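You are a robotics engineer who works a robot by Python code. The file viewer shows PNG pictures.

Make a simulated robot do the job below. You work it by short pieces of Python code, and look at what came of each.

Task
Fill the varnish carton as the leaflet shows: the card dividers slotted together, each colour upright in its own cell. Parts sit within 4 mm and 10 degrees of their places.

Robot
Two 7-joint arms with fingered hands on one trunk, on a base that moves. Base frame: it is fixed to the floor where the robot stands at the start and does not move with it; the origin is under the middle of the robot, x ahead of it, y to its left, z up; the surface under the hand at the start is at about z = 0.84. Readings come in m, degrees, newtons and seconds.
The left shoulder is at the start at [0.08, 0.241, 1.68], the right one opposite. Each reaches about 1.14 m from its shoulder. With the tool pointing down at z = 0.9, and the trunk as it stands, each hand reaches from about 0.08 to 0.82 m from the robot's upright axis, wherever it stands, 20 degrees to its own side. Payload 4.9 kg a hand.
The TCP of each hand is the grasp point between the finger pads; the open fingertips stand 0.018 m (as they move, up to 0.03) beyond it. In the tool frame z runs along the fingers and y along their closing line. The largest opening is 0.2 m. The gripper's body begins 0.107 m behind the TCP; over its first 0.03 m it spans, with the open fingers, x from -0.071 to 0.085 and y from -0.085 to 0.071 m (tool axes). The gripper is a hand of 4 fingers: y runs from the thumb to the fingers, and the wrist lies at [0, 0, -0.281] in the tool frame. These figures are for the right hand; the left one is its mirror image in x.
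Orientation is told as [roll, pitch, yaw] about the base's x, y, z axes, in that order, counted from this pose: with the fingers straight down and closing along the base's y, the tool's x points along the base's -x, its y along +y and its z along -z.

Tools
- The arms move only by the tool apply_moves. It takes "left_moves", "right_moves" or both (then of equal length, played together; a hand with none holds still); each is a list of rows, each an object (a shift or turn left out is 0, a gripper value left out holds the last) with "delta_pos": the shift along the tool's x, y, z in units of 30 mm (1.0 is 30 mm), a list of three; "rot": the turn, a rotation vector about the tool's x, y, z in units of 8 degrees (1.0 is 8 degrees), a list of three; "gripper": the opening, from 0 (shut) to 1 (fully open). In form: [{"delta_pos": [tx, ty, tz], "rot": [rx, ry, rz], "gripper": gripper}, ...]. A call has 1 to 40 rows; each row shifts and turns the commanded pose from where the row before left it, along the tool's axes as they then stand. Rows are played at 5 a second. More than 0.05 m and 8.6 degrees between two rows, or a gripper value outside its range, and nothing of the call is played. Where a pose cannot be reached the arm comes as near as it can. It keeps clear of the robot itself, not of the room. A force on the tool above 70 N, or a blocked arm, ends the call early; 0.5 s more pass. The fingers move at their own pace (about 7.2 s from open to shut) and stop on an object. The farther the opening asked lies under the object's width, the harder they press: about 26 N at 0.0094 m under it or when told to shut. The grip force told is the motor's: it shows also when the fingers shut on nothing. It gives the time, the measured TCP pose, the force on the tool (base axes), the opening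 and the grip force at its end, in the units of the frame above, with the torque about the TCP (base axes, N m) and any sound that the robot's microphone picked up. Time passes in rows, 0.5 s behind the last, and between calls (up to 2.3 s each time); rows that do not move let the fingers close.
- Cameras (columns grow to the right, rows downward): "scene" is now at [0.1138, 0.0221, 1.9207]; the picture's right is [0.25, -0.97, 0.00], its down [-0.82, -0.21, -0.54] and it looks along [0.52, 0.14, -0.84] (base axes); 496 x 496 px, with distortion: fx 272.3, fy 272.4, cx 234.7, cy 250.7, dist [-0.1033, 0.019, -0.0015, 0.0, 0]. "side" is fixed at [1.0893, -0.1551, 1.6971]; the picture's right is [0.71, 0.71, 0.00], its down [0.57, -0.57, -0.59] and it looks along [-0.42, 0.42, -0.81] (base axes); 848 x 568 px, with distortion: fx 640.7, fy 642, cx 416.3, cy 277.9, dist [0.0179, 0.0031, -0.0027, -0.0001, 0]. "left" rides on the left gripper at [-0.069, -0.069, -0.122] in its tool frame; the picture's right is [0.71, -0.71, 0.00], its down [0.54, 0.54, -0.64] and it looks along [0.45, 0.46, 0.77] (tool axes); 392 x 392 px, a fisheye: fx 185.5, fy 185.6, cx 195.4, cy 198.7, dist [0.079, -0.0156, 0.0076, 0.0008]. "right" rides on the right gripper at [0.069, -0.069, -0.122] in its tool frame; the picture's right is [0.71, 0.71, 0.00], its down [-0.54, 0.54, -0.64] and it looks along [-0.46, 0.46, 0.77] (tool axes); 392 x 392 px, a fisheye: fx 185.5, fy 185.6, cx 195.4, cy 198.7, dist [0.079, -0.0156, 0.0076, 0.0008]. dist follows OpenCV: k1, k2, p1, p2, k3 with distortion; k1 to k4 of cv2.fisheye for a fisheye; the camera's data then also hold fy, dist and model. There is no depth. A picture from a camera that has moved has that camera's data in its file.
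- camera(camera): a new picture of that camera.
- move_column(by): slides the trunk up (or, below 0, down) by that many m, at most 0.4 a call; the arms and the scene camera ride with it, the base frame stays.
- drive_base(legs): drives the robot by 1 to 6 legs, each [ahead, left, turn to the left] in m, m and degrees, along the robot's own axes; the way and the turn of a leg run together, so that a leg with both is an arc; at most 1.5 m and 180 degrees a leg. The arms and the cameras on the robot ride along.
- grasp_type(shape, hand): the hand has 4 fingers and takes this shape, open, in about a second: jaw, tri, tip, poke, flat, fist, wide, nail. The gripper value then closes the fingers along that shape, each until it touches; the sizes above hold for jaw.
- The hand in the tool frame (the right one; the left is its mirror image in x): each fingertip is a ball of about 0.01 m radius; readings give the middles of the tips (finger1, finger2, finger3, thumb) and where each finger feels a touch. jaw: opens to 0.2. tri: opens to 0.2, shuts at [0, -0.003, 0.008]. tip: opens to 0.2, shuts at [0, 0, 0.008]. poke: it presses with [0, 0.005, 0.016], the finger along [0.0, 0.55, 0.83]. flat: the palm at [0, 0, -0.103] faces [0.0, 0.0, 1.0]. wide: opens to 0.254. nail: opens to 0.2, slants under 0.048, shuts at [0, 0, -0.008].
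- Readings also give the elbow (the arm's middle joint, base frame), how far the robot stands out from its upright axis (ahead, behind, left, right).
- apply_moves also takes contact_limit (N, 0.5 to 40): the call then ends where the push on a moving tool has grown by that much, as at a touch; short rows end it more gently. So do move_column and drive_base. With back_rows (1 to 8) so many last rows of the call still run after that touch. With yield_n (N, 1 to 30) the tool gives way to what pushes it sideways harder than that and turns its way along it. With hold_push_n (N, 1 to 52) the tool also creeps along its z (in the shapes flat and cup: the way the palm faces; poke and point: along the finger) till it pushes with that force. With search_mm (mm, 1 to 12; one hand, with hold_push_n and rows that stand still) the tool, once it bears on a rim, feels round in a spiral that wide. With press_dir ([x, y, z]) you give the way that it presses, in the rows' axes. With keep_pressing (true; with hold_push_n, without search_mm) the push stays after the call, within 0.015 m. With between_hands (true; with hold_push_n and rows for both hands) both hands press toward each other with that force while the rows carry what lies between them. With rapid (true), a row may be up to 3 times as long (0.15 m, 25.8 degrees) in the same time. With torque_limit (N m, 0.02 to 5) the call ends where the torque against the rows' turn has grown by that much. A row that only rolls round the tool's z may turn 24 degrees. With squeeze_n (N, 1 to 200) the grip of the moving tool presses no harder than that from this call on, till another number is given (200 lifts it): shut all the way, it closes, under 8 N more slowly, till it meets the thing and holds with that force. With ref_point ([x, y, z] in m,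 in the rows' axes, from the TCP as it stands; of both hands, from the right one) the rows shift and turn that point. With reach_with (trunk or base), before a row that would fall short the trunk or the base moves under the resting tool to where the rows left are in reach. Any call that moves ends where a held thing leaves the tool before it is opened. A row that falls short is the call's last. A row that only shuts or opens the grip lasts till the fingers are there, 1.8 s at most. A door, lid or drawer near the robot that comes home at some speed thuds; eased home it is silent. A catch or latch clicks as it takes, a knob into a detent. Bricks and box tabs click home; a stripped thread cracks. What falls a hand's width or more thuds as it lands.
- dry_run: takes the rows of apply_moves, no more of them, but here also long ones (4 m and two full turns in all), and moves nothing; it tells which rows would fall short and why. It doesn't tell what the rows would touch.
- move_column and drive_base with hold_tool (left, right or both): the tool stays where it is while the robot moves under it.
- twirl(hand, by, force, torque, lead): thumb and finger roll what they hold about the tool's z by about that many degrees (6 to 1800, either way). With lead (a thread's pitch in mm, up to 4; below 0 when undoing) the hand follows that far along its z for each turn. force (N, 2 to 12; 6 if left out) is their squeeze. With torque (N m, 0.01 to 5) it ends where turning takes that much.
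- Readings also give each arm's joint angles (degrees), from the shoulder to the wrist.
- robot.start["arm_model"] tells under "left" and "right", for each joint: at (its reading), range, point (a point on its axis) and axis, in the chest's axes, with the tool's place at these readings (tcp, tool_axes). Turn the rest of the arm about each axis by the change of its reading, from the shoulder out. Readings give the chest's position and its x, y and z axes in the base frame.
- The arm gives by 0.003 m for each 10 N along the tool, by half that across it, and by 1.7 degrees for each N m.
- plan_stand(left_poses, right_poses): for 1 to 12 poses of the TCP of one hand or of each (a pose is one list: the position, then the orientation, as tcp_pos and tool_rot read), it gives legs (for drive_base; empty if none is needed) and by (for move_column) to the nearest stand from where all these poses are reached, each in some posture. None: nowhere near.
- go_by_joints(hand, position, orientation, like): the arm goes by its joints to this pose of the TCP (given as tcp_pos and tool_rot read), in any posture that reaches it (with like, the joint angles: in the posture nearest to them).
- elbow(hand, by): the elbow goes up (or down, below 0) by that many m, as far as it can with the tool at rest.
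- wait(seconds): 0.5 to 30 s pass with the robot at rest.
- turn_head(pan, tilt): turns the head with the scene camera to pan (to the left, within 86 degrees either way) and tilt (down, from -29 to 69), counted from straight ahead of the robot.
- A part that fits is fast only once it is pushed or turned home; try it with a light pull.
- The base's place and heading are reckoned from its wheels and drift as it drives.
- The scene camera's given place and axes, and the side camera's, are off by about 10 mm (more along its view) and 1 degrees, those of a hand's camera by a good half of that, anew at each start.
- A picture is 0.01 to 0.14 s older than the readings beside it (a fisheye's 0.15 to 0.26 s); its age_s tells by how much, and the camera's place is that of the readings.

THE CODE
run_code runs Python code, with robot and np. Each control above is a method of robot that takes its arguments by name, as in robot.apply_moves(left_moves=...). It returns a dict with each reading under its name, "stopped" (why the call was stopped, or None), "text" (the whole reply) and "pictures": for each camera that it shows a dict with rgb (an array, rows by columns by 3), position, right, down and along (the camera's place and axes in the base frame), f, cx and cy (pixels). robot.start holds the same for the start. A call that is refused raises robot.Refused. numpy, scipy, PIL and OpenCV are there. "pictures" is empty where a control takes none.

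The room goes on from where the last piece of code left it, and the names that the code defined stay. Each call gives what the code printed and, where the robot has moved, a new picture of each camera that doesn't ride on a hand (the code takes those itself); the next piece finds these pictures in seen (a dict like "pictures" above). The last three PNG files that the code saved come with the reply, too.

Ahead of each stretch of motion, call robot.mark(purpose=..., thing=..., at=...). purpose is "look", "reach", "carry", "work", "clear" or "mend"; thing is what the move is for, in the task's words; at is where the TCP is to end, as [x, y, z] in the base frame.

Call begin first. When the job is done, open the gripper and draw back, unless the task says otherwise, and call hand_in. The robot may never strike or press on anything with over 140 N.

Request:
begin()

```text
The code runs in /workdir/runs/start0.
clock: 0.0
left_tcp_pos: [0.6722, 0.5011, 1.1573]
left_tool_rot: [-0.1, 0.1, 0.0]
left_ft_force: [0.2, -0.2, 0.2]
left_moment: [0.04, -0.03, 0.02]
left_opening: 0.1997
left_finger_force: 0.1
left_shape: jaw
left_fingertips: [[-0.1102, -0.0002, 0.0076], [-0.0007, 0.1096, 0.0076], [0.1102, 0.0004, 0.0077], [0.0, -0.11, 0.0077]]
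left_joint angles: [20.5, 28.4, 4.6, 86.4, -2.3, -114.5, 64.4]
left_elbow: [0.3119, 0.331, 1.3071]
right_tcp_pos: [0.6749, -0.0495, 1.1295]
right_tool_rot: [-0.1, 0.1, 0.0]
right_ft_force: [-0.7, -0.4, 0.2]
right_moment: [-0.02, 0.02, -0.01]
right_opening: 0.2
right_finger_force: 0.1
right_shape: jaw
right_fingertips: [[0.109, 0.0007, 0.0076], [0.0003, 0.1091, 0.0079], [-0.1091, 0.0, 0.0082], [0.0, -0.1095, 0.0075]]
right_joint angles: [2.8, 26.8, -28.8, 88.5, 13.4, -111.7, -61.6]
right_elbow: [0.3182, -0.2303, 1.2975]
trunk travel left (down, up): [-0.698, 0.142]
robot x, y, heading: [0.0015, 0.0004, 0.0]
stands out: [0.796, 0.3, 0.621, 0.321]
chest position: [0.0087, 0.0028, 1.6793]
chest axes: [[1.0, 0.0, -0.0045], [0.0, 1.0, -0.0012], [0.0045, 0.0012, 1.0]]
head pan, tilt: [14.7, 57.4]
at 0 s; pictures: scene, side
```

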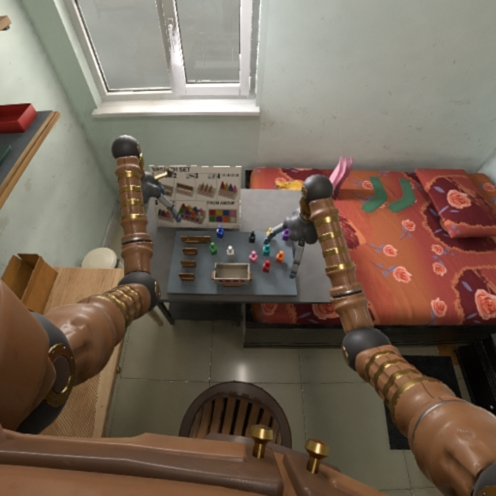

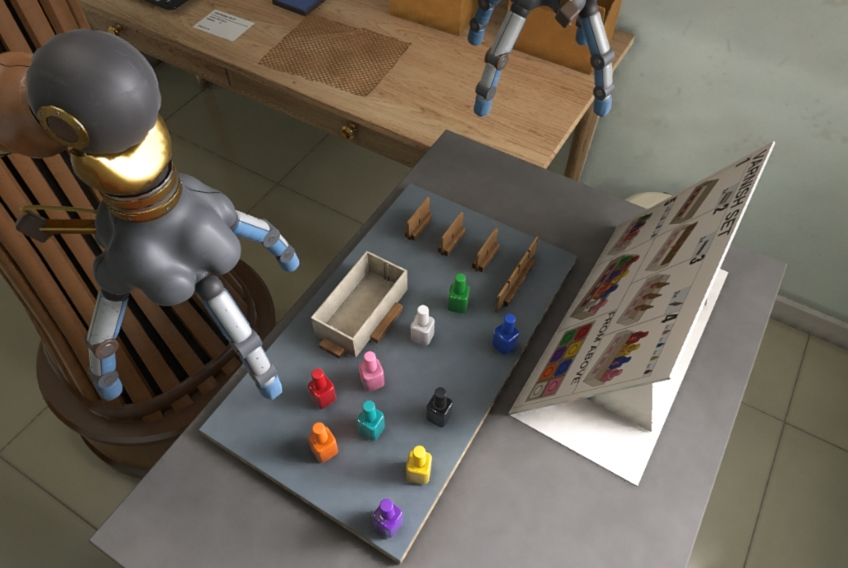

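```python
from PIL import Image
import cv2, os
print(robot.start.keys())
print(os.getcwd())
pics={}
for c in ['scene','side','left','right']:
    r=robot.camera(camera=c)
    pics[c]=r['pictures'][c]
    print(c,{k:v for k,v in pics[c].items() if k!='rgb'})
def save(p,name,box=None,s=3):
    im=Image.fromarray(p['rgb'] if isinstance(p,dict) else p)
    if box: im=im.crop(box)
    im=im.resize((int(im.width*s),int(im.height*s)),Image.LANCZOS)
    im.save(name)
save(pics['scene'],'a.png',(140,150,320,310),6)
save(pics['left'],'b.png',None,2.5)
save(pics['right'],'c.png',None,2.5)
```

```text
dict_keys(['stopped', 'text', 'clock', 'left_tcp_pos', 'left_tool_rot', 'left_ft_force', 'left_moment', 'left_opening', 'left_finger_force', 'left_shape', 'left_fingertips', 'left_joint angles', 'left_elbow', 'right_tcp_pos', 'right_tool_rot', 'right_ft_force', 'right_moment', 'right_opening', 'right_finger_force', 'right_shape', 'right_fingertips', 'right_joint angles', 'right_elbow', 'trunk travel left (down, up)', 'robot x, y, heading', 'stands out', 'chest position', 'chest axes', 'head pan, tilt', 'pictures', 'arm_model'])
/workdir/runs/start0
scene {'position': array([0.1138, 0.0221, 1.9207]), 'right': array([ 0.2543, -0.9671,  0.    ]), 'down': array([-0.8168, -0.2148, -0.5354]), 'along': array([ 0.5178,  0.1361, -0.8446]), 'f': 272.3, 'cx': 234.7, 'cy': 250.7, 'fy': 272.4, 'dist': array([-0.1033,  0.019 , -0.0015,  0.    ,  0.    ]), 'model': 'radial', 'age_s': 0.047}
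side {'position': array([ 1.0893, -0.1551,  1.6971]), 'right': array([0.7077, 0.7065, 0.    ]), 'down': array([ 0.5696, -0.5705, -0.5917]), 'along': array([-0.4181,  0.4188, -0.8061]), 'f': 640.7, 'cx': 416.3, 'cy': 277.9, 'fy': 642.0, 'dist': array([ 0.0179,  0.0031, -0.0027, -0.0001,  0.    ]), 'model': 'radial', 'age_s': 0.079}
left {'position': array([0.7427, 0.4318, 1.2791]), 'right': array([-0.7074, -0.7068,  0.0013]), 'down': array([-0.5411,  0.5428,  0.6424]), 'along': array([-0.4547,  0.4537, -0.7664]), 'f': 185.5, 'cx': 195.4, 'cy': 198.7, 'fy': 185.6, 'dist': array([ 0.079 , -0.0156,  0.0076,  0.0008]), 'model': 'fisheye', 'age_s': 0.217}
right {'position': array([ 0.6078, -0.1193,  1.2522]), 'right': array([-7.072e-01,  7.070e-01,  1.000e-04]), 'down': array([0.5423, 0.5424, 0.6416]), 'along': array([ 0.4536,  0.4537, -0.7671]), 'f': 185.5, 'cx': 195.4, 'cy': 198.7, 'fy': 185.6, 'dist': array([ 0.079 , -0.0156,  0.0076,  0.0008]), 'model': 'fisheye', 'age_s': 0.182}
at 0 s; pictures: a.png, b.png, c.png
```

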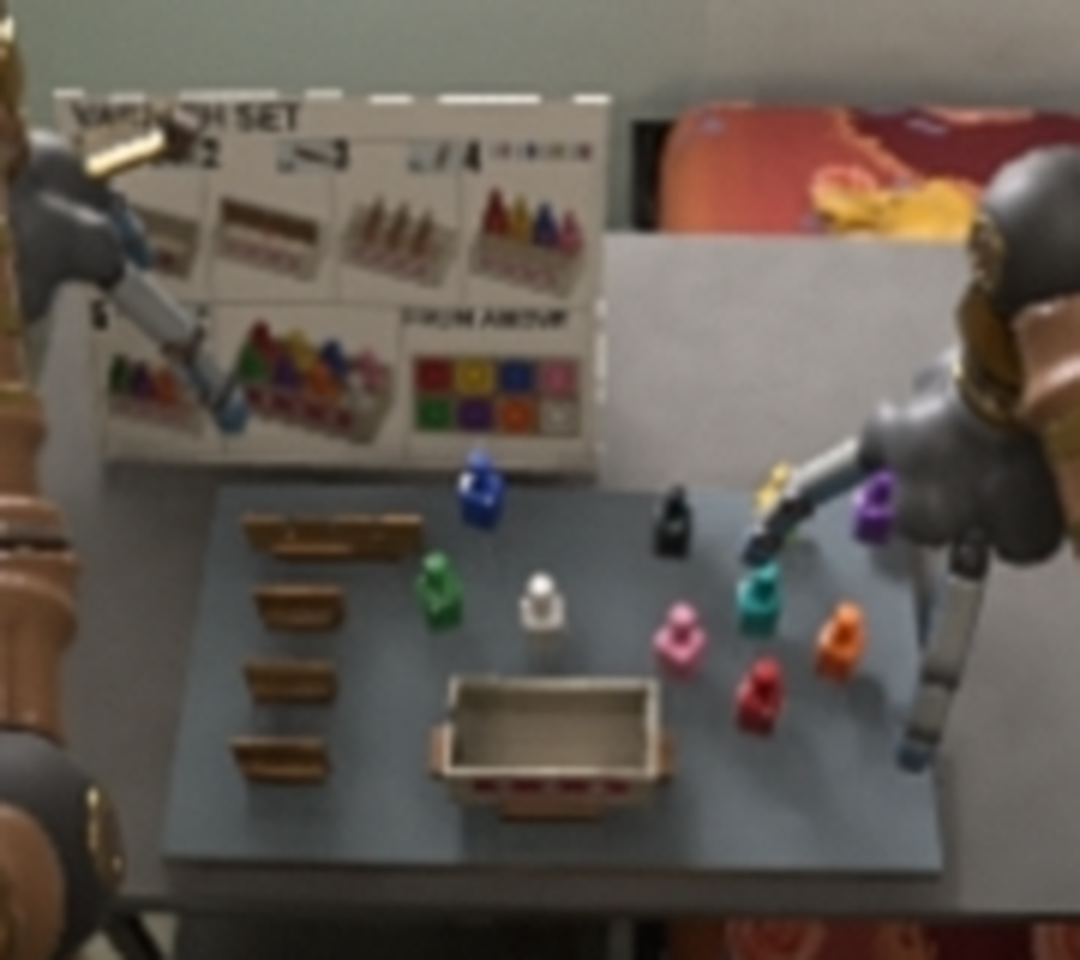

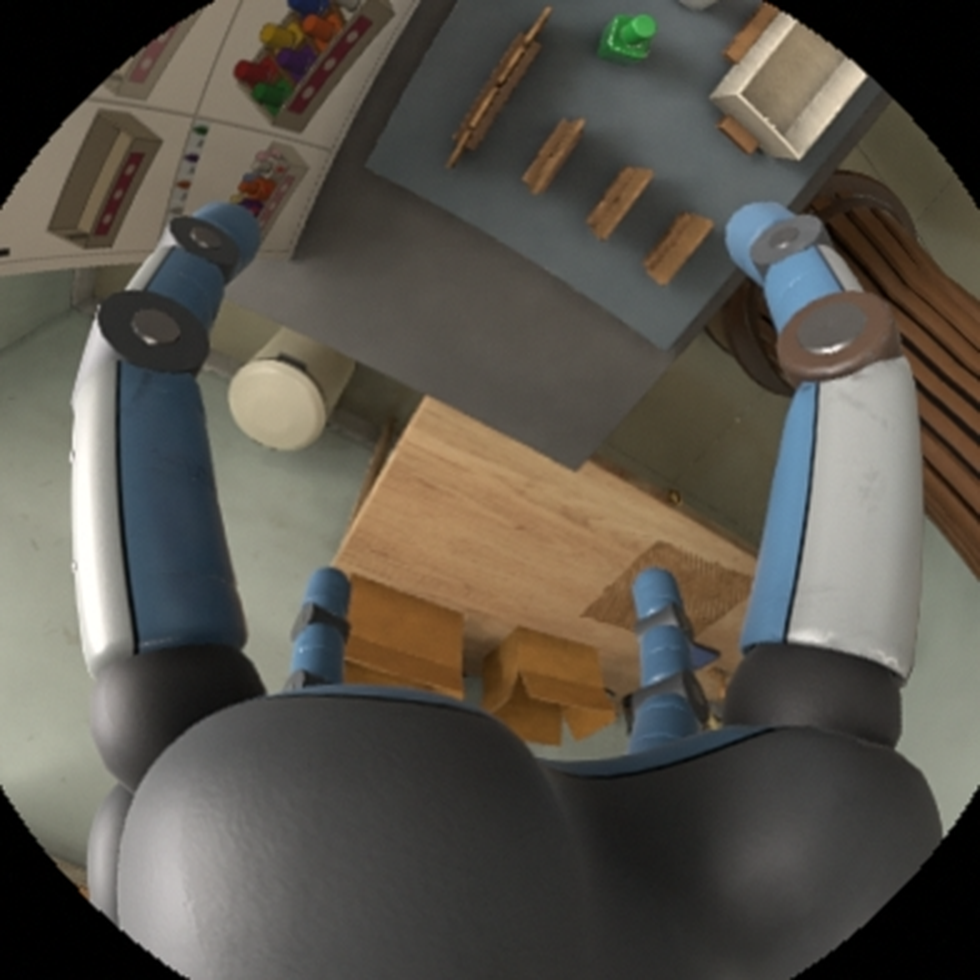

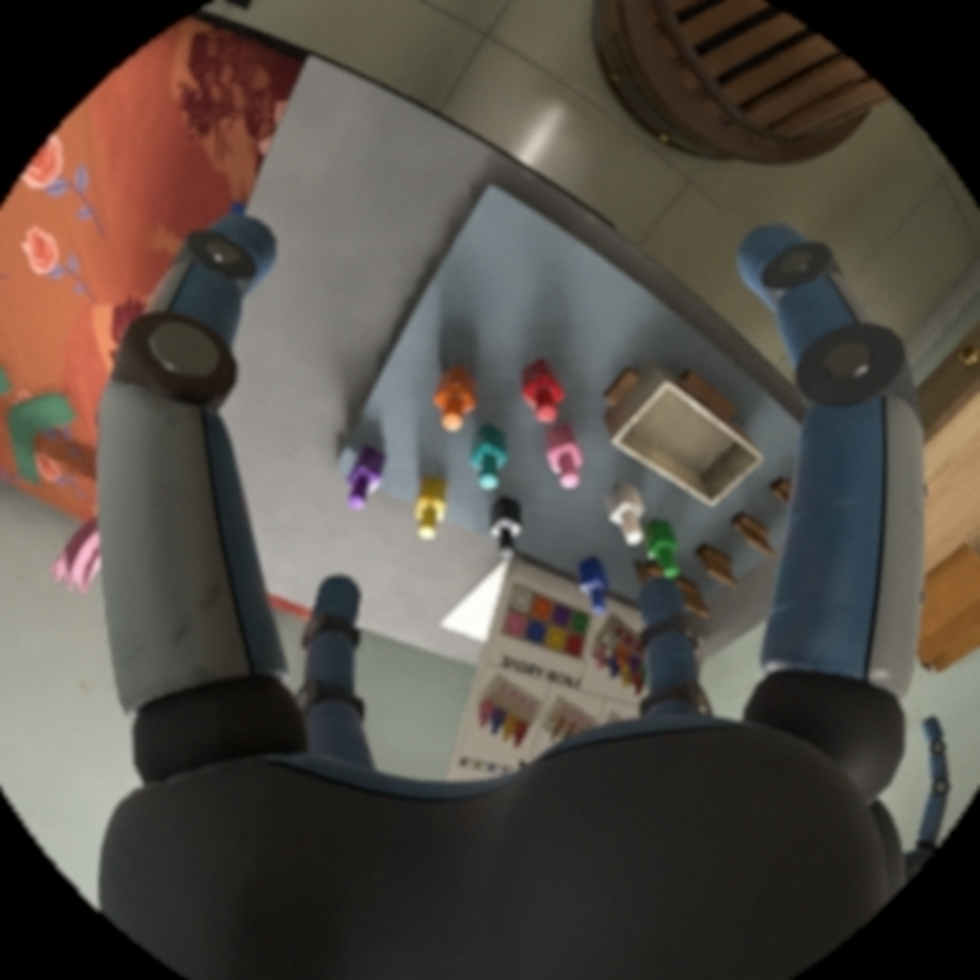

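```python
save(pics['side'],'a.png',(500,130,790,430),4)
save(pics['side'],'b.png',(390,180,560,330),7)
save(pics['side'],'c.png',(295,235,425,375),8)
```

```text
at 0 s; pictures: a.png, b.png, c.png
```

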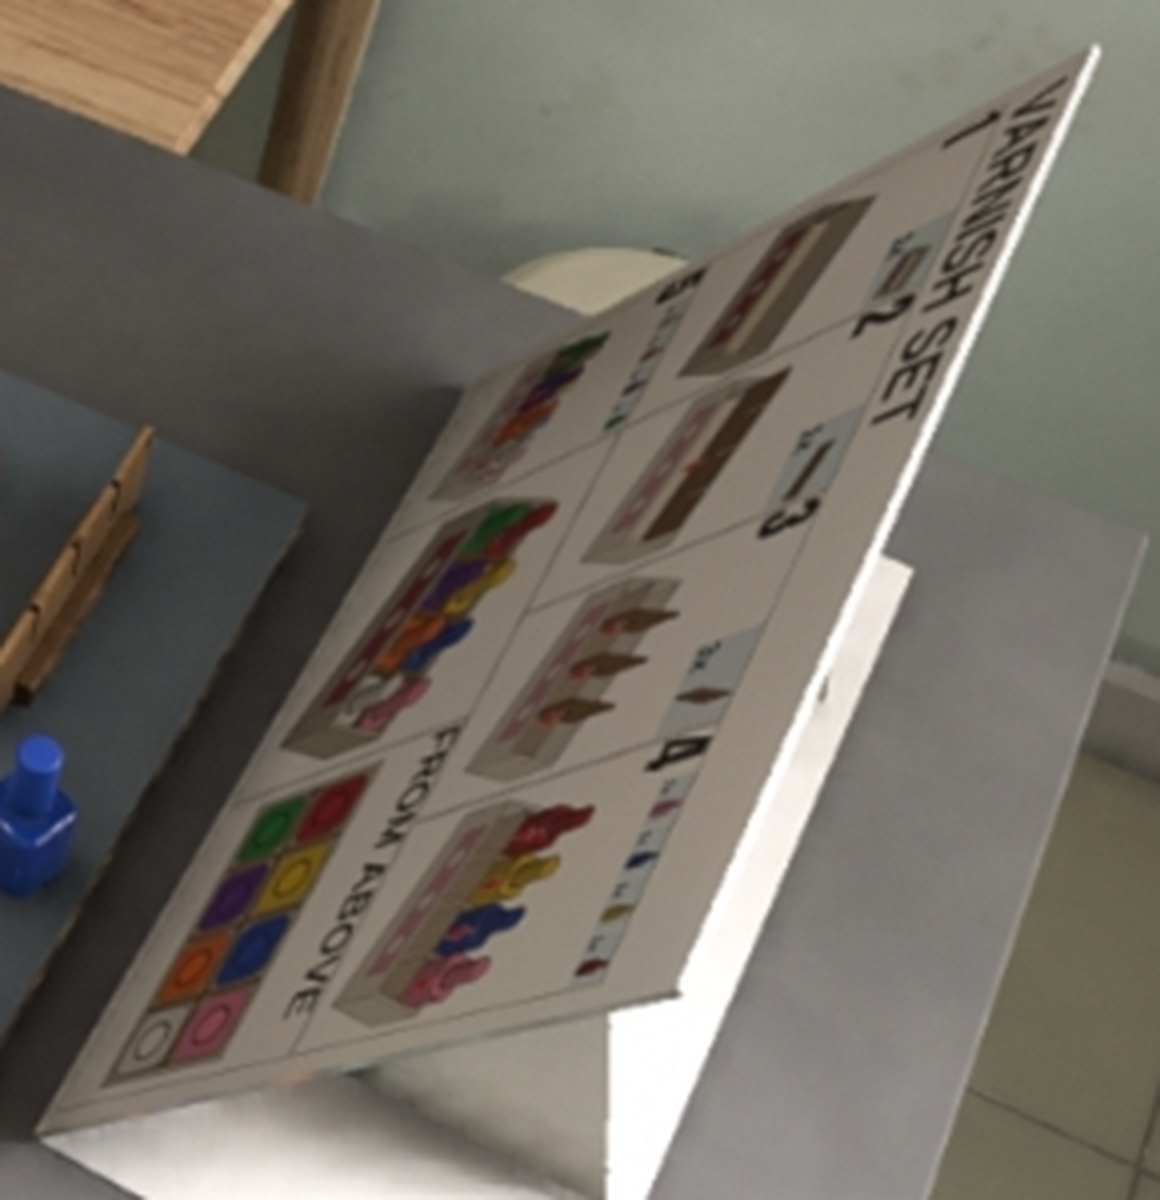

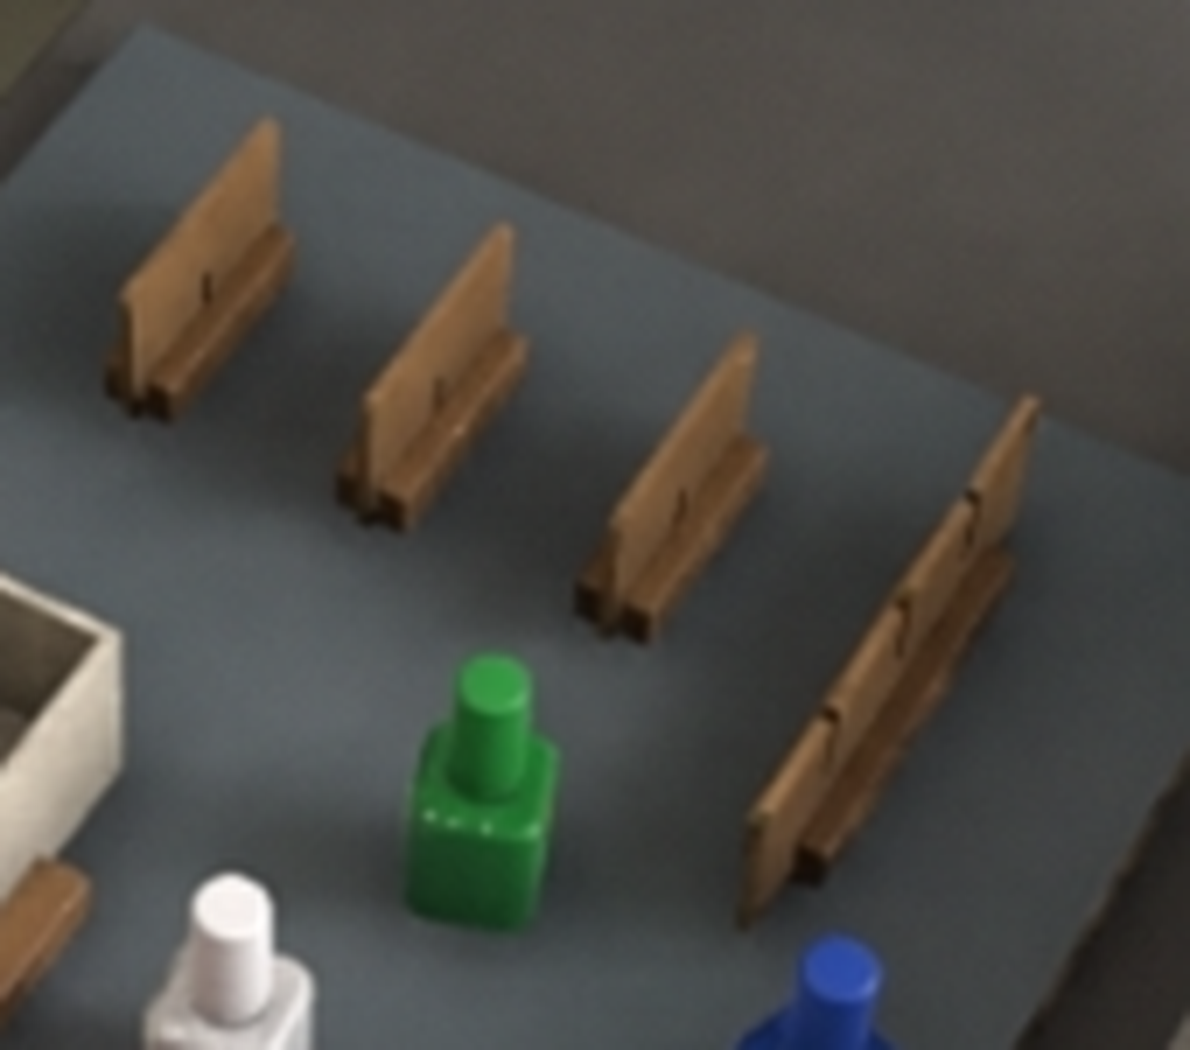

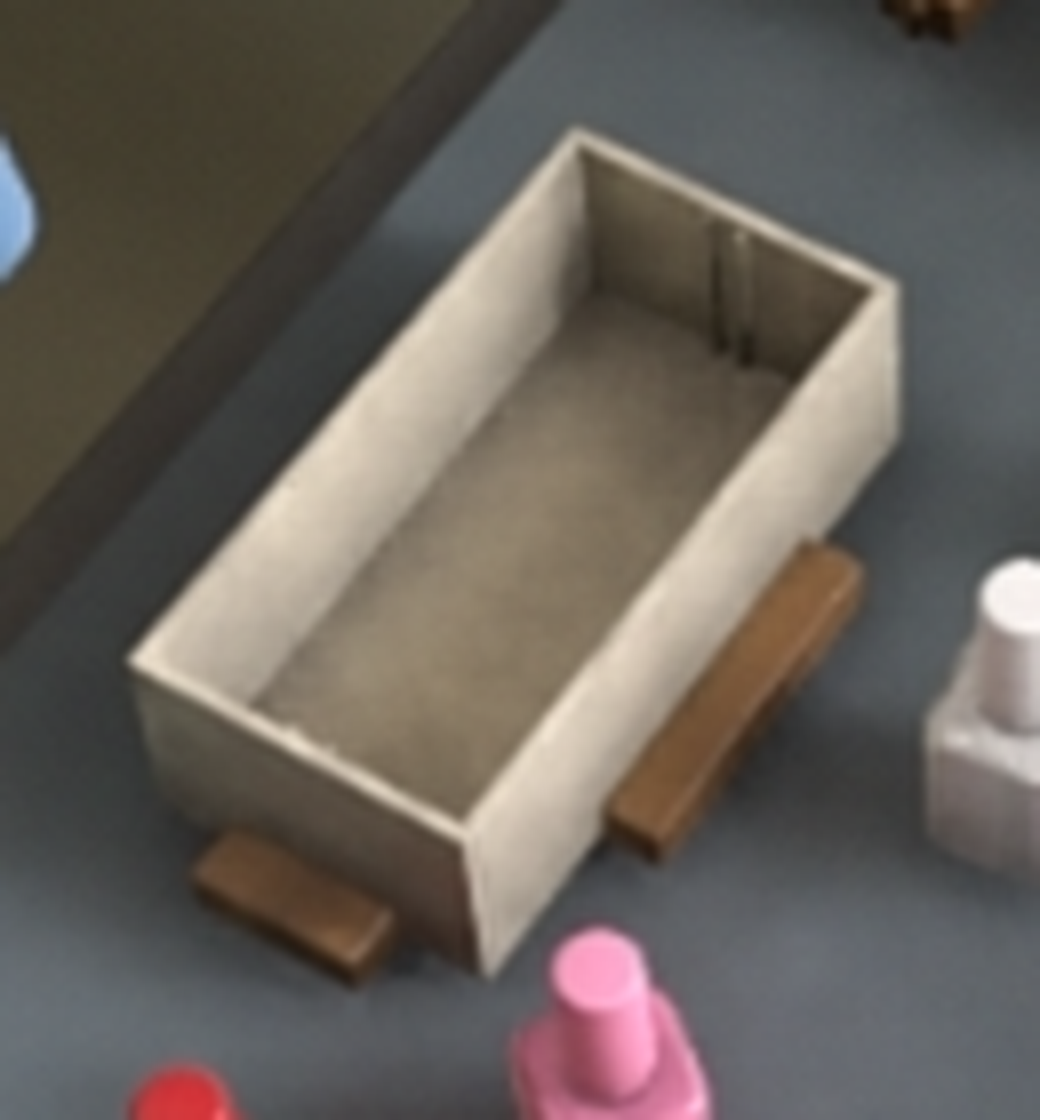

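```python
def Kof(p): return np.array([[p['f'],0,p['cx']],[0,p['fy'],p['cy']],[0,0,1.]])
def Rof(p):
    R=np.array([p['right'],p['down'],p['along']],float)
    u,s,vt=np.linalg.svd(R); return u@vt
def proj(p,P):
    P=np.atleast_2d(np.array(P,float))
    Xc=(P-p['position'])@Rof(p).T
    if p['model']=='fisheye':
        r=np.hypot(Xc[:,0],Xc[:,1]); th=np.arctan2(r,Xc[:,2]); k=p['dist']
        thd=th*(1+k[0]*th**2+k[1]*th**4+k[2]*th**6+k[3]*th**8)
        s=thd/np.maximum(r,1e-12)
        return np.stack([p['f']*Xc[:,0]*s+p['cx'],p['fy']*Xc[:,1]*s+p['cy']],1)
    x=Xc[:,0]/Xc[:,2]; y=Xc[:,1]/Xc[:,2]; k1,k2,p1,p2,k3=p['dist']; r2=x*x+y*y
    rad=1+k1*r2+k2*r2**2+k3*r2**3
    xd=x*rad+2*p1*x*y+p2*(r2+2*x*x); yd=y*rad+p1*(r2+2*y*y)+2*p2*x*y
    return np.stack([p['f']*xd+p['cx'],p['fy']*yd+p['cy']],1)
def ray(p,uv):
    uv=np.atleast_2d(np.array(uv,float))
    if p['model']=='fisheye':
        x=(uv[:,0]-p['cx'])/p['f']; y=(uv[:,1]-p['cy'])/p['fy']; thd=np.hypot(x,y); th=thd.copy(); k=p['dist']
        for _ in range(20):
            f=th*(1+k[0]*th**2+k[1]*th**4+k[2]*th**6+k[3]*th**8)-thd
            th-=f/(1+3*k[0]*th**2+5*k[1]*th**4+7*k[2]*th**6+9*k[3]*th**8)
        s=np.sin(th)/np.maximum(thd,1e-12)
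        d=np.stack([x*s,y*s,np.cos(th)],1)
    else:
        n=cv2.undistortPointsIter(uv.reshape(-1,1,2),Kof(p),np.array(p['dist'],float),None,None,(cv2.TERM_CRITERIA_COUNT|cv2.TERM_CRITERIA_EPS,50,1e-10)).reshape(-1,2)
        d=np.c_[n,np.ones(len(n))]; d/=np.linalg.norm(d,axis=1)[:,None]
    return d@Rof(p)
def onz(p,uv,z):
    d=ray(p,uv); o=np.array(p['position']); t=(z-o[2])/d[:,2]
    return o+d*t[:,None]
def tri(obs):
    A=np.zeros((3,3)); b=np.zeros(3)
    for p,uv in obs:
        d=ray(p,uv)[0]; M=np.eye(3)-np.outer(d,d); A+=M; b+=M@np.array(p['position'])
    X=np.linalg.solve(A,b)
    return X,[np.round(proj(p,X)[0]-np.array(uv),1) for p,uv in obs]
np.set_printoptions(precision=4,suppress=True,linewidth=160)
src=np.float32([[500+1093/4,130+47/4],[500+678/4,130+993/4],[500+40/4,130+1135/4],[500+467/4,130+387/4]])-0.5
W,H=1400,1000
M=cv2.getPerspectiveTransform(src,np.float32([[0,0],[W,0],[W,H],[0,H]]))
acc=np.mean([robot.camera(camera='side')['pictures']['side']['rgb'].astype(np.float32) for _ in range(6)],0)
w=cv2.warpPerspective(acc,M,(W,H),flags=cv2.INTER_CUBIC)
Image.fromarray(np.clip(w*1.6,0,255).astype(np.uint8)).save('a.png')
```

```text
at 0 s; pictures: a.png
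```

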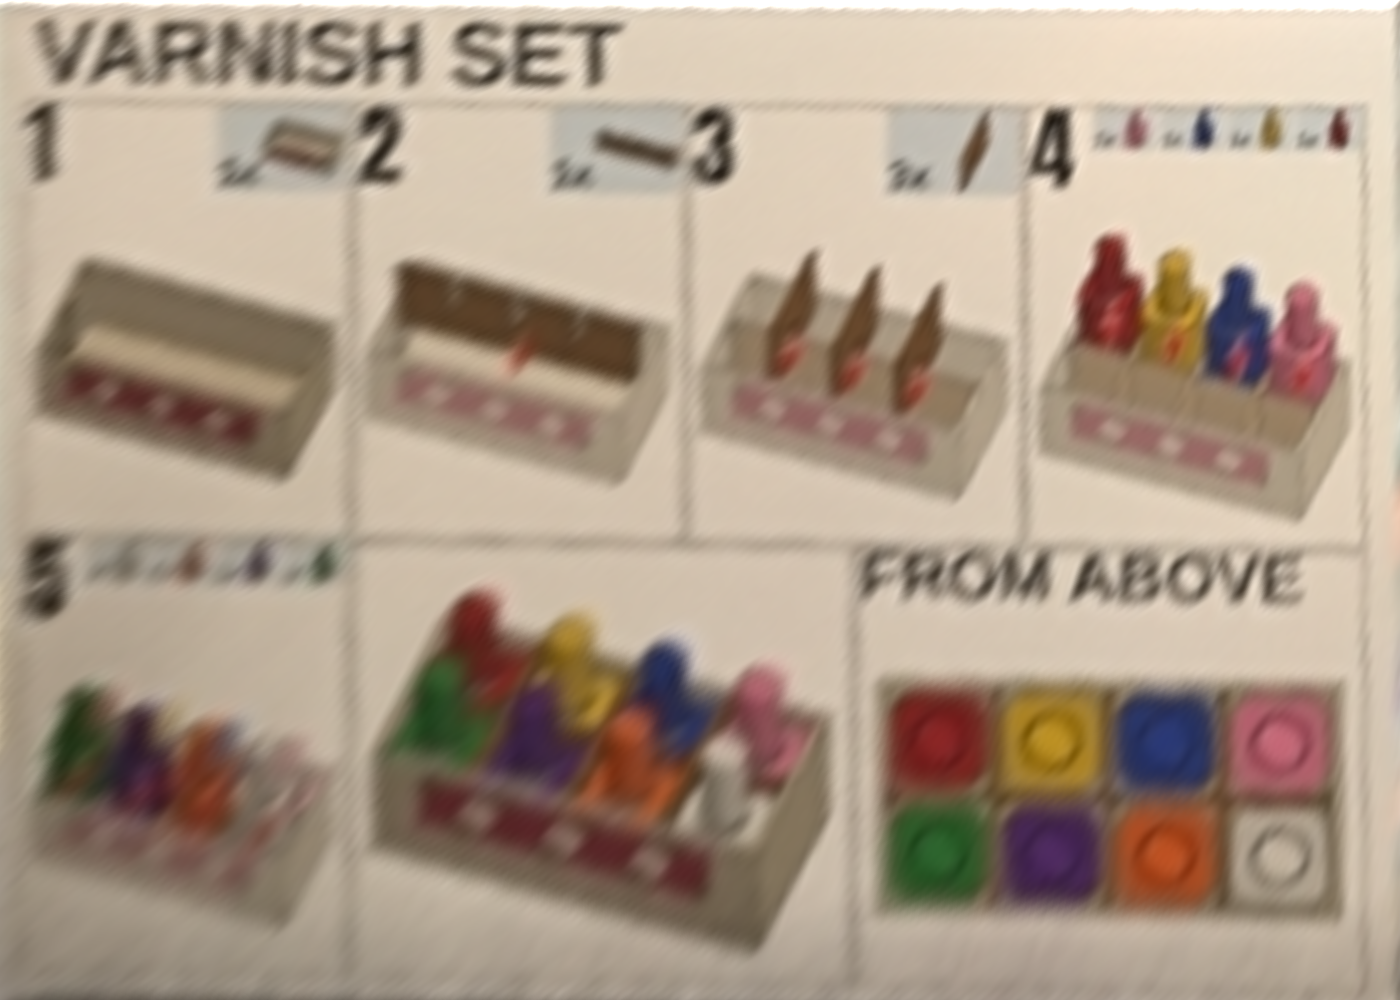

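```python
from PIL import ImageDraw
def shot(c,n=8):
    ps=[robot.camera(camera=c)['pictures'][c] for _ in range(n)]
    p=dict(ps[-1]); p['rgbf']=np.mean([q['rgb'].astype(np.float32) for q in ps],0); p['rgb']=np.clip(p['rgbf']+.5,0,255).astype(np.uint8)
    return p
P0={c:shot(c,12) for c in ['scene','side','left','right']}
def zoom(p,name,box,s,pts=None,lines=None,gain=1.0,grid=10,ret=False):
    x0,y0,x1,y1=box
    a=np.clip(p['rgbf']*gain,0,255).astype(np.uint8)
    im=Image.fromarray(a).crop(box).resize((int((x1-x0)*s),int((y1-y0)*s)),Image.BICUBIC)
    d=ImageDraw.Draw(im)
    T=lambda u,v:((u-x0+.5)*s,(v-y0+.5)*s)
    if grid:
        for u in range((x0//grid+1)*grid,x1,grid):
            X=T(u,0)[0]; d.line([(X,0),(X,8)],fill=(255,255,0)); d.text((X+2,8),str(u),fill=(255,255,0))
        for v in range((y0//grid+1)*grid,y1,grid):
            Y=T(0,v)[1]; d.line([(0,Y),(8,Y)],fill=(255,255,0)); d.text((10,Y-5),str(v),fill=(255,255,0))
    if lines is not None:
        for L in lines:
            d.line([T(*q) for q in L],fill=(0,255,255),width=1)
    if pts is not None:
        for q in pts:
            X,Y=T(*q); d.line([(X-5,Y),(X+5,Y)],fill=(255,0,255)); d.line([(X,Y-5),(X,Y+5)],fill=(255,0,255))
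    if ret: return im
    im.save(name)
def unz(box,s,pts): return np.array(pts,float)/s-.5+np.array(box[:2])
zoom(P0['left'],'a.png',(140,0,290,145),8)
zoom(P0['left'],'b.png',(230,0,370,110),8)
zoom(P0['right'],'c.png',(130,130,330,260),7)
```

```text
at 0 s; pictures: a.png, b.png, c.png
```

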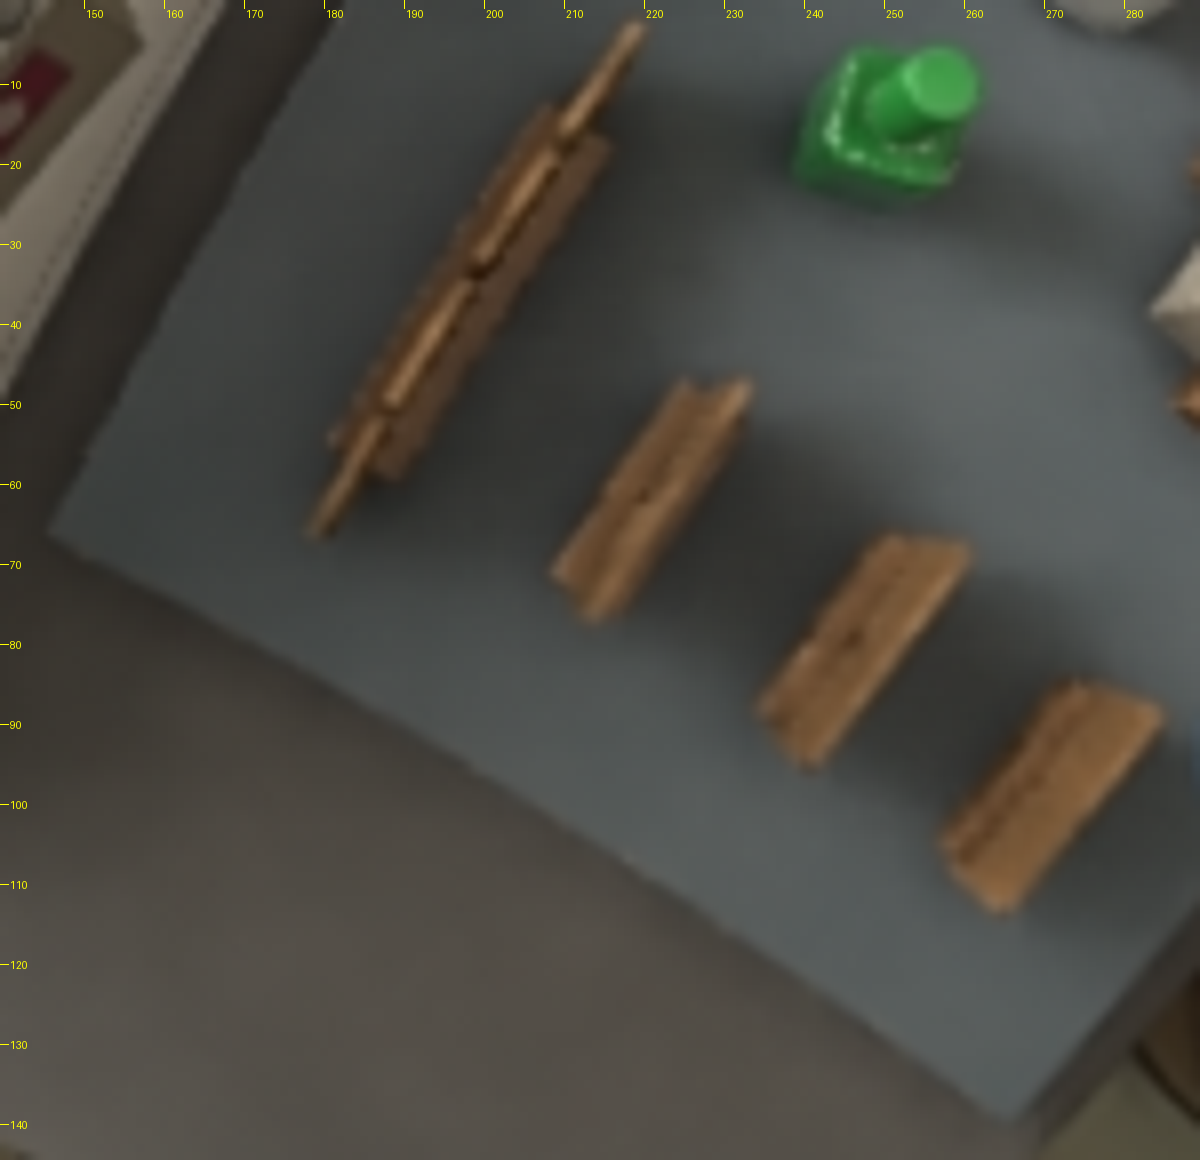

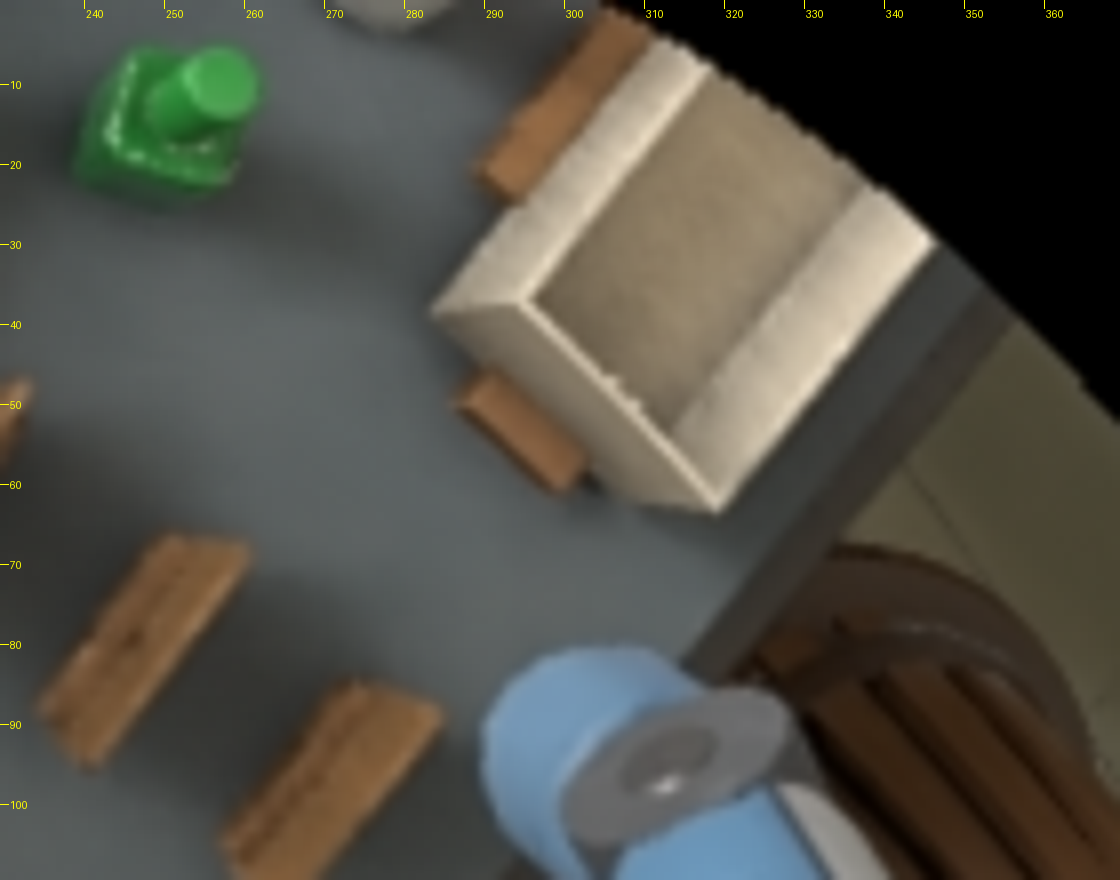

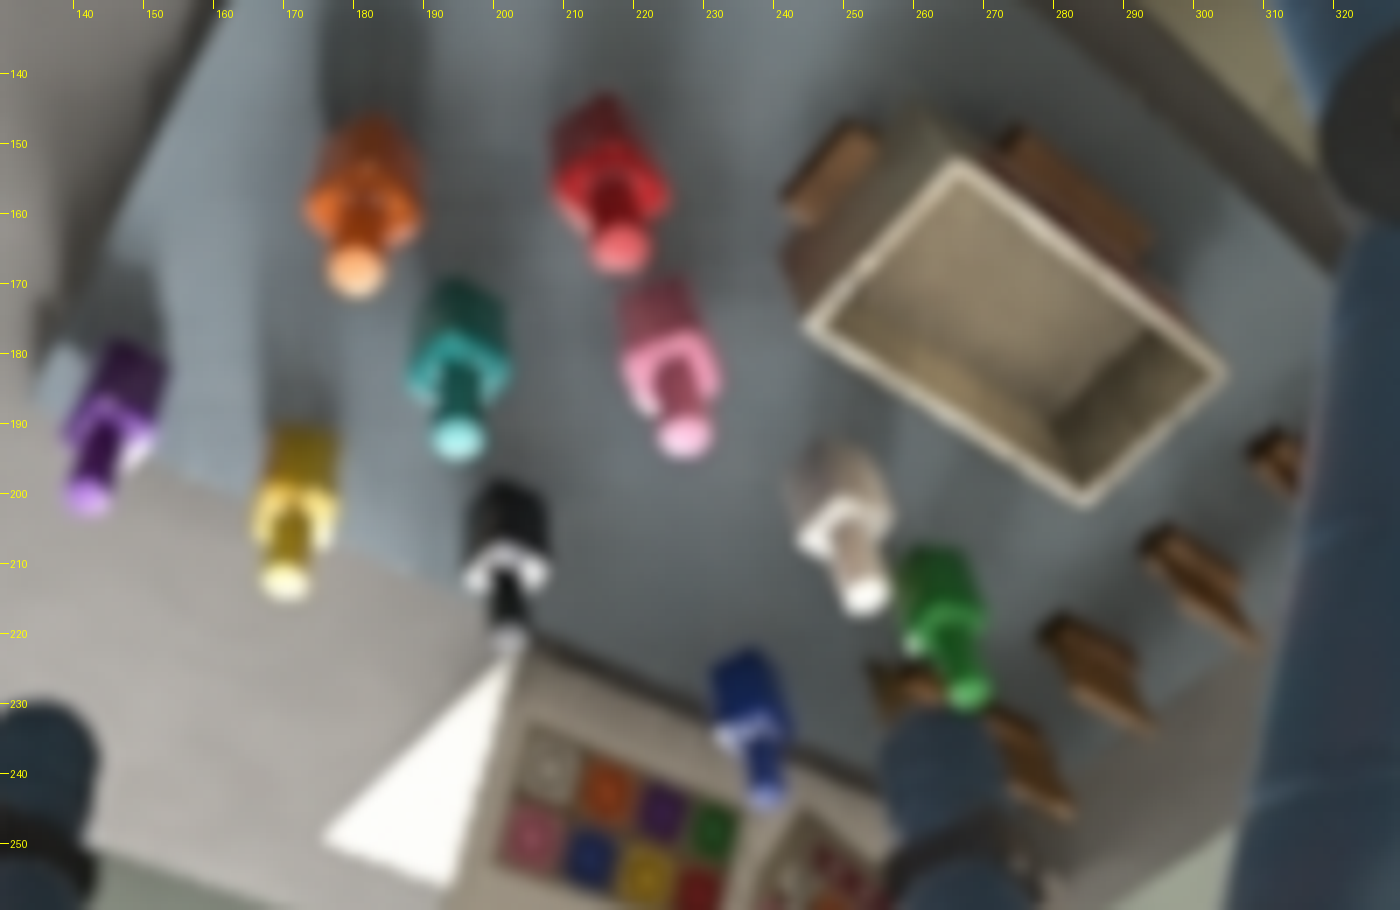

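```python
zoom(P0['side'],'a.png',(290,330,470,568),5)
zoom(P0['side'],'b.png',(80,220,320,450),5)
zoom(P0['side'],'c.png',(450,0,630,130),6)
```

```text
at 0 s; pictures: a.png, b.png, c.png
```

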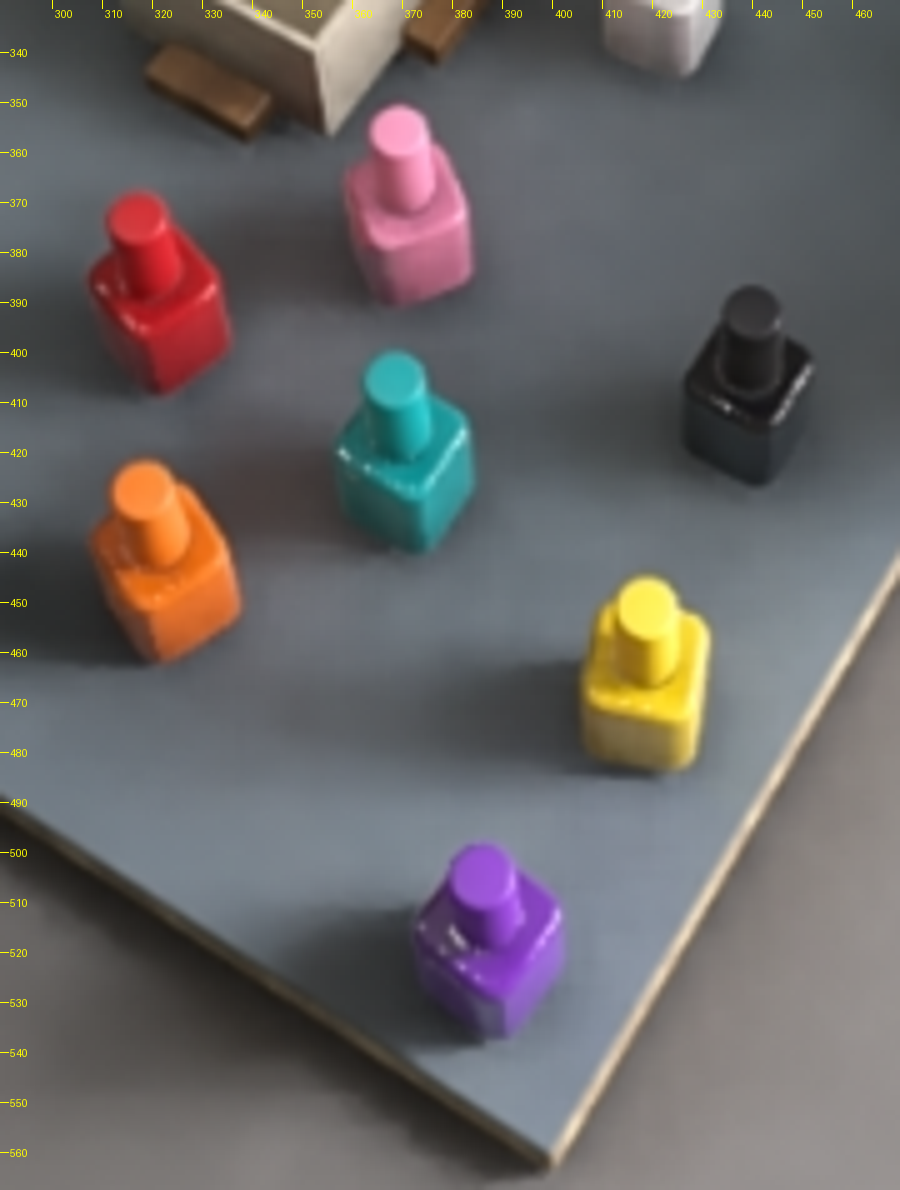

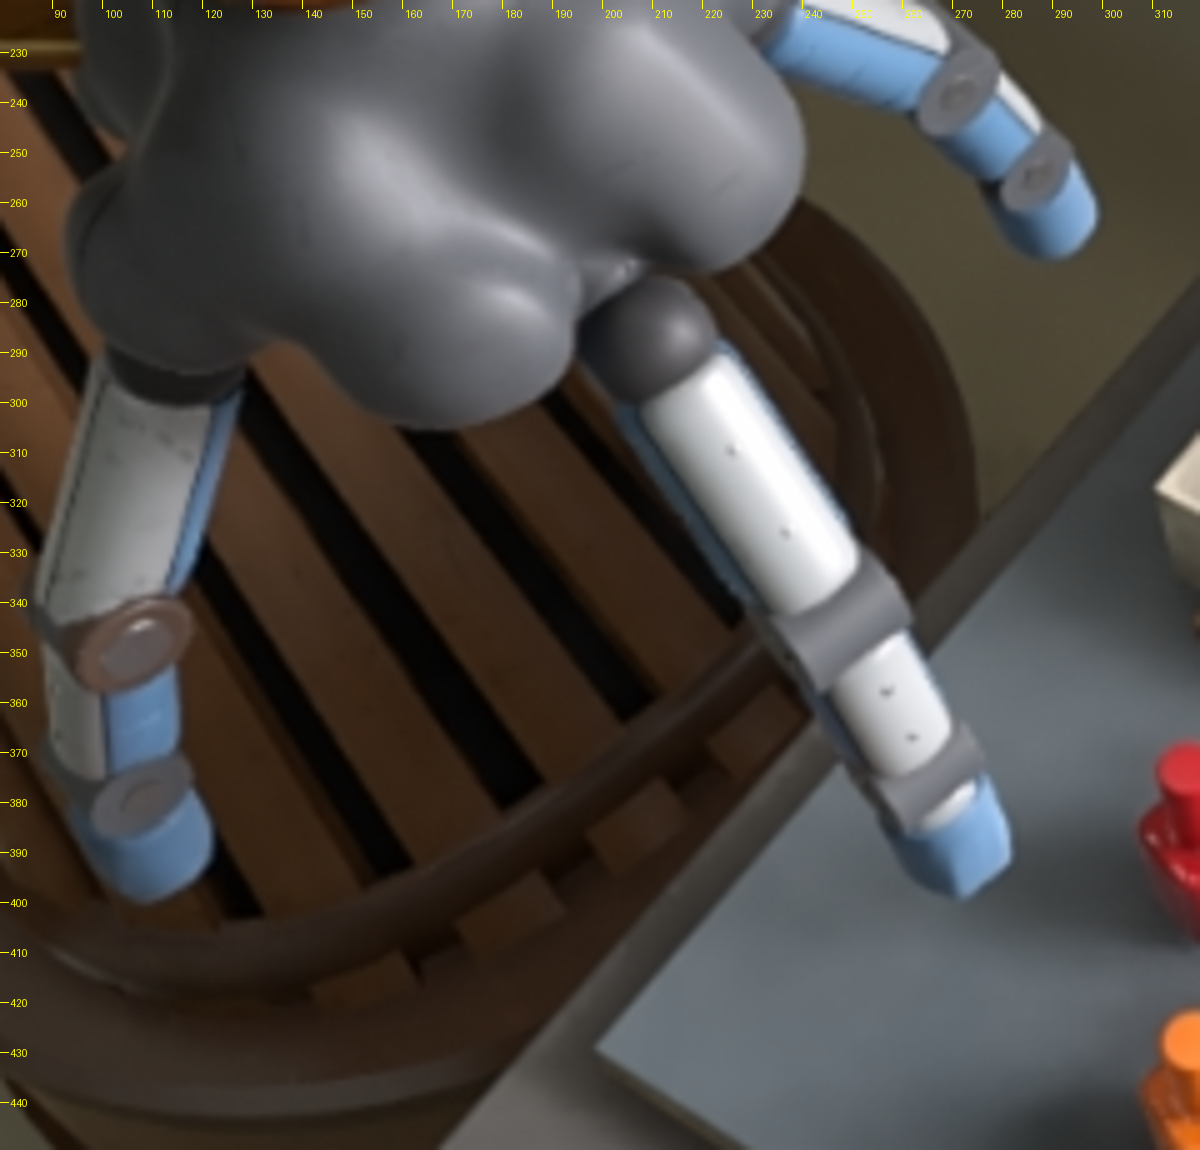

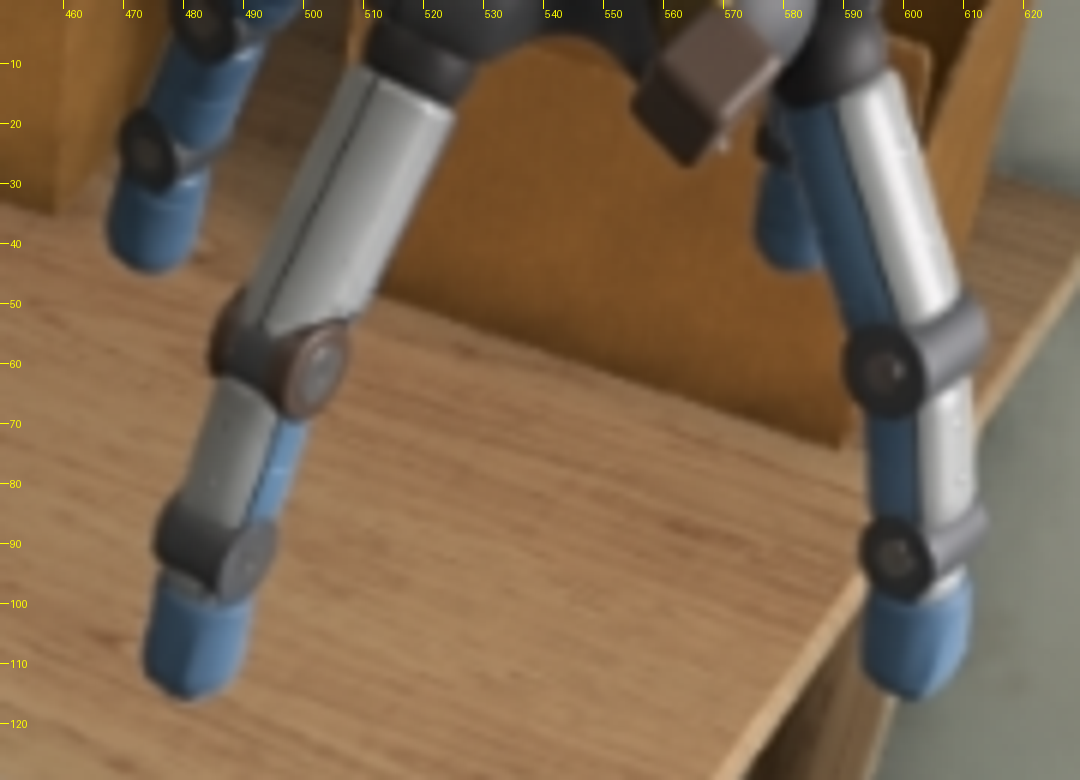

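```python
from scipy.spatial.transform import Rotation as Rot
R0=np.diag([-1.,1,-1])
def Rtool(rpy): return Rot.from_euler('xyz',rpy,degrees=True).as_matrix()@R0
def rpy_of(R): return Rot.from_matrix(R@R0.T).as_euler('xyz',degrees=True)
def pose(r,h): return np.array(r[h+'_tcp_pos'],float),Rtool(r[h+'_tool_rot'])
def tips(r,h):
    p,R=pose(r,h); return p+np.array(r[h+'_fingertips'])@R.T
S=robot.start
def sphere_outline(p,C,r=0.01):
    d=C-p['position']; D=np.linalg.norm(d); d/=D
    a=np.cross(d,[0.3,0.5,0.81]); a/=np.linalg.norm(a); b=np.cross(d,a)
    t=np.linspace(0,2*np.pi,40); rr=r*np.sqrt(1-(r/D)**2)
    return proj(p,C-d*r*r/D+rr*(np.outer(np.cos(t),a)+np.outer(np.sin(t),b)))
zoom(P0['left'],'a.png',(50,70,350,290),4.5,lines=[sphere_outline(P0['left'],c) for c in tips(S,'left')])
zoom(P0['right'],'b.png',(50,70,350,290),4.5,lines=[sphere_outline(P0['right'],c) for c in tips(S,'right')])
zoom(P0['side'],'c.png',(70,0,640,450),2.4,lines=[sphere_outline(P0['side'],c) for c in np.r_[tips(S,'right'),tips(S,'left')]],grid=50)
print(proj(P0['side'],np.r_[tips(S,'right'),tips(S,'left')]))
print(proj(P0['left'],tips(S,'left')),proj(P0['right'],tips(S,'right')))
print(S['arm_model'])
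print(S['left_tcp_pos'],S['left_tool_rot'])
```

```text
[[155.1203 261.2255]
 [291.2705 261.9125]
 [273.7363 385.5056]
 [116.4854 385.4373]
 [603.9277 105.8397]
 [585.8597  36.117 ]
 [478.6374  35.8722]
 [485.3222 105.942 ]]
[[ 88.245  105.194 ]
 [130.9518 241.8108]
 [260.5706 242.3915]
 [304.1956 105.7723]] [[305.0884 104.8269]
 [261.6328 239.9652]
 [132.3859 240.0002]
 [ 89.9917 102.9539]]
{'left': {'at': [20.55, 28.38, 4.58, 86.42, -2.32, -114.53, 64.44], 'range': [[-107.0, 107.0], [-66.0, 124.0], [-147.0, 147.0], [2.0, 147.0], [-164.0, 164.0], [-115.0, 115.0], [-172.0, 172.0]], 'point': [[0.0719, 0.2387, 0.1111], [0.0724, 0.2389, 0.0008], [0.1327, 0.2614, -0.117], [0.306, 0.3298, -0.3719], [0.4305, 0.3875, -0.3536], [0.66, 0.4974, -0.2351], [0.6605, 0.4975, -0.3051]], 'axis': [[-0.0045, -0.0012, 1.0], [0.351, -0.9364, 0.0004], [-0.4491, -0.1679, 0.8776], [0.4155, -0.9088, 0.0387], [-0.8175, -0.3917, -0.4222], [0.4313, -0.9022, 0.0021], [-0.0079, -0.0015, 1.0]], 'slides': [False, False, False, False, False, False, False], 'tcp': [0.6622, 0.4979, -0.5158], 'tool_axes': [[-1.0, 0.0001, -0.0079], [0.0001, 1.0, 0.0015], [0.0079, 0.0015, -1.0]]}, 'right': {'at': [2.78, 26.83, -28.75, 88.51, 13.43, -111.69, -61.62], 'range': [[-107.0, 107.0], [-66.0, 124.0], [-147.0, 147.0], [2.0, 147.0], [-164.0, 164.0], [-115.0, 115.0], [-172.0, 172.0]], 'point': [[0.0719, -0.2431, 0.1105], [0.0724, -0.243, 0.0002], [0.1334, -0.2458, -0.1193], [0.3091, -0.234, -0.3814], [0.4346, -0.1771, -0.3689], [0.6633, -0.0532, -0.2632], [0.6638, -0.0531, -0.3332]], 'axis': [[0.0045, 0.0012, -1.0], [-0.0485, -0.9988, -0.0015], [0.4548, -0.0208, -0.8903], [0.3852, -0.8968, 0.2177], [0.8145, 0.4413, 0.3766], [0.4754, -0.8798, 0.0026], [0.008, 0.0013, -1.0]], 'slides': [False, False, False, False, False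, False, False], 'tcp': [0.6655, -0.0528, -0.5439], 'tool_axes': [[-1.0, -0.0002, -0.008], [-0.0002, 1.0, 0.0013], [0.008, 0.0013, -1.0]]}}
[0.6722, 0.5011, 1.1573] [-0.1, 0.1, 0.0]
at 0 s; pictures: a.png, b.png, c.png
```

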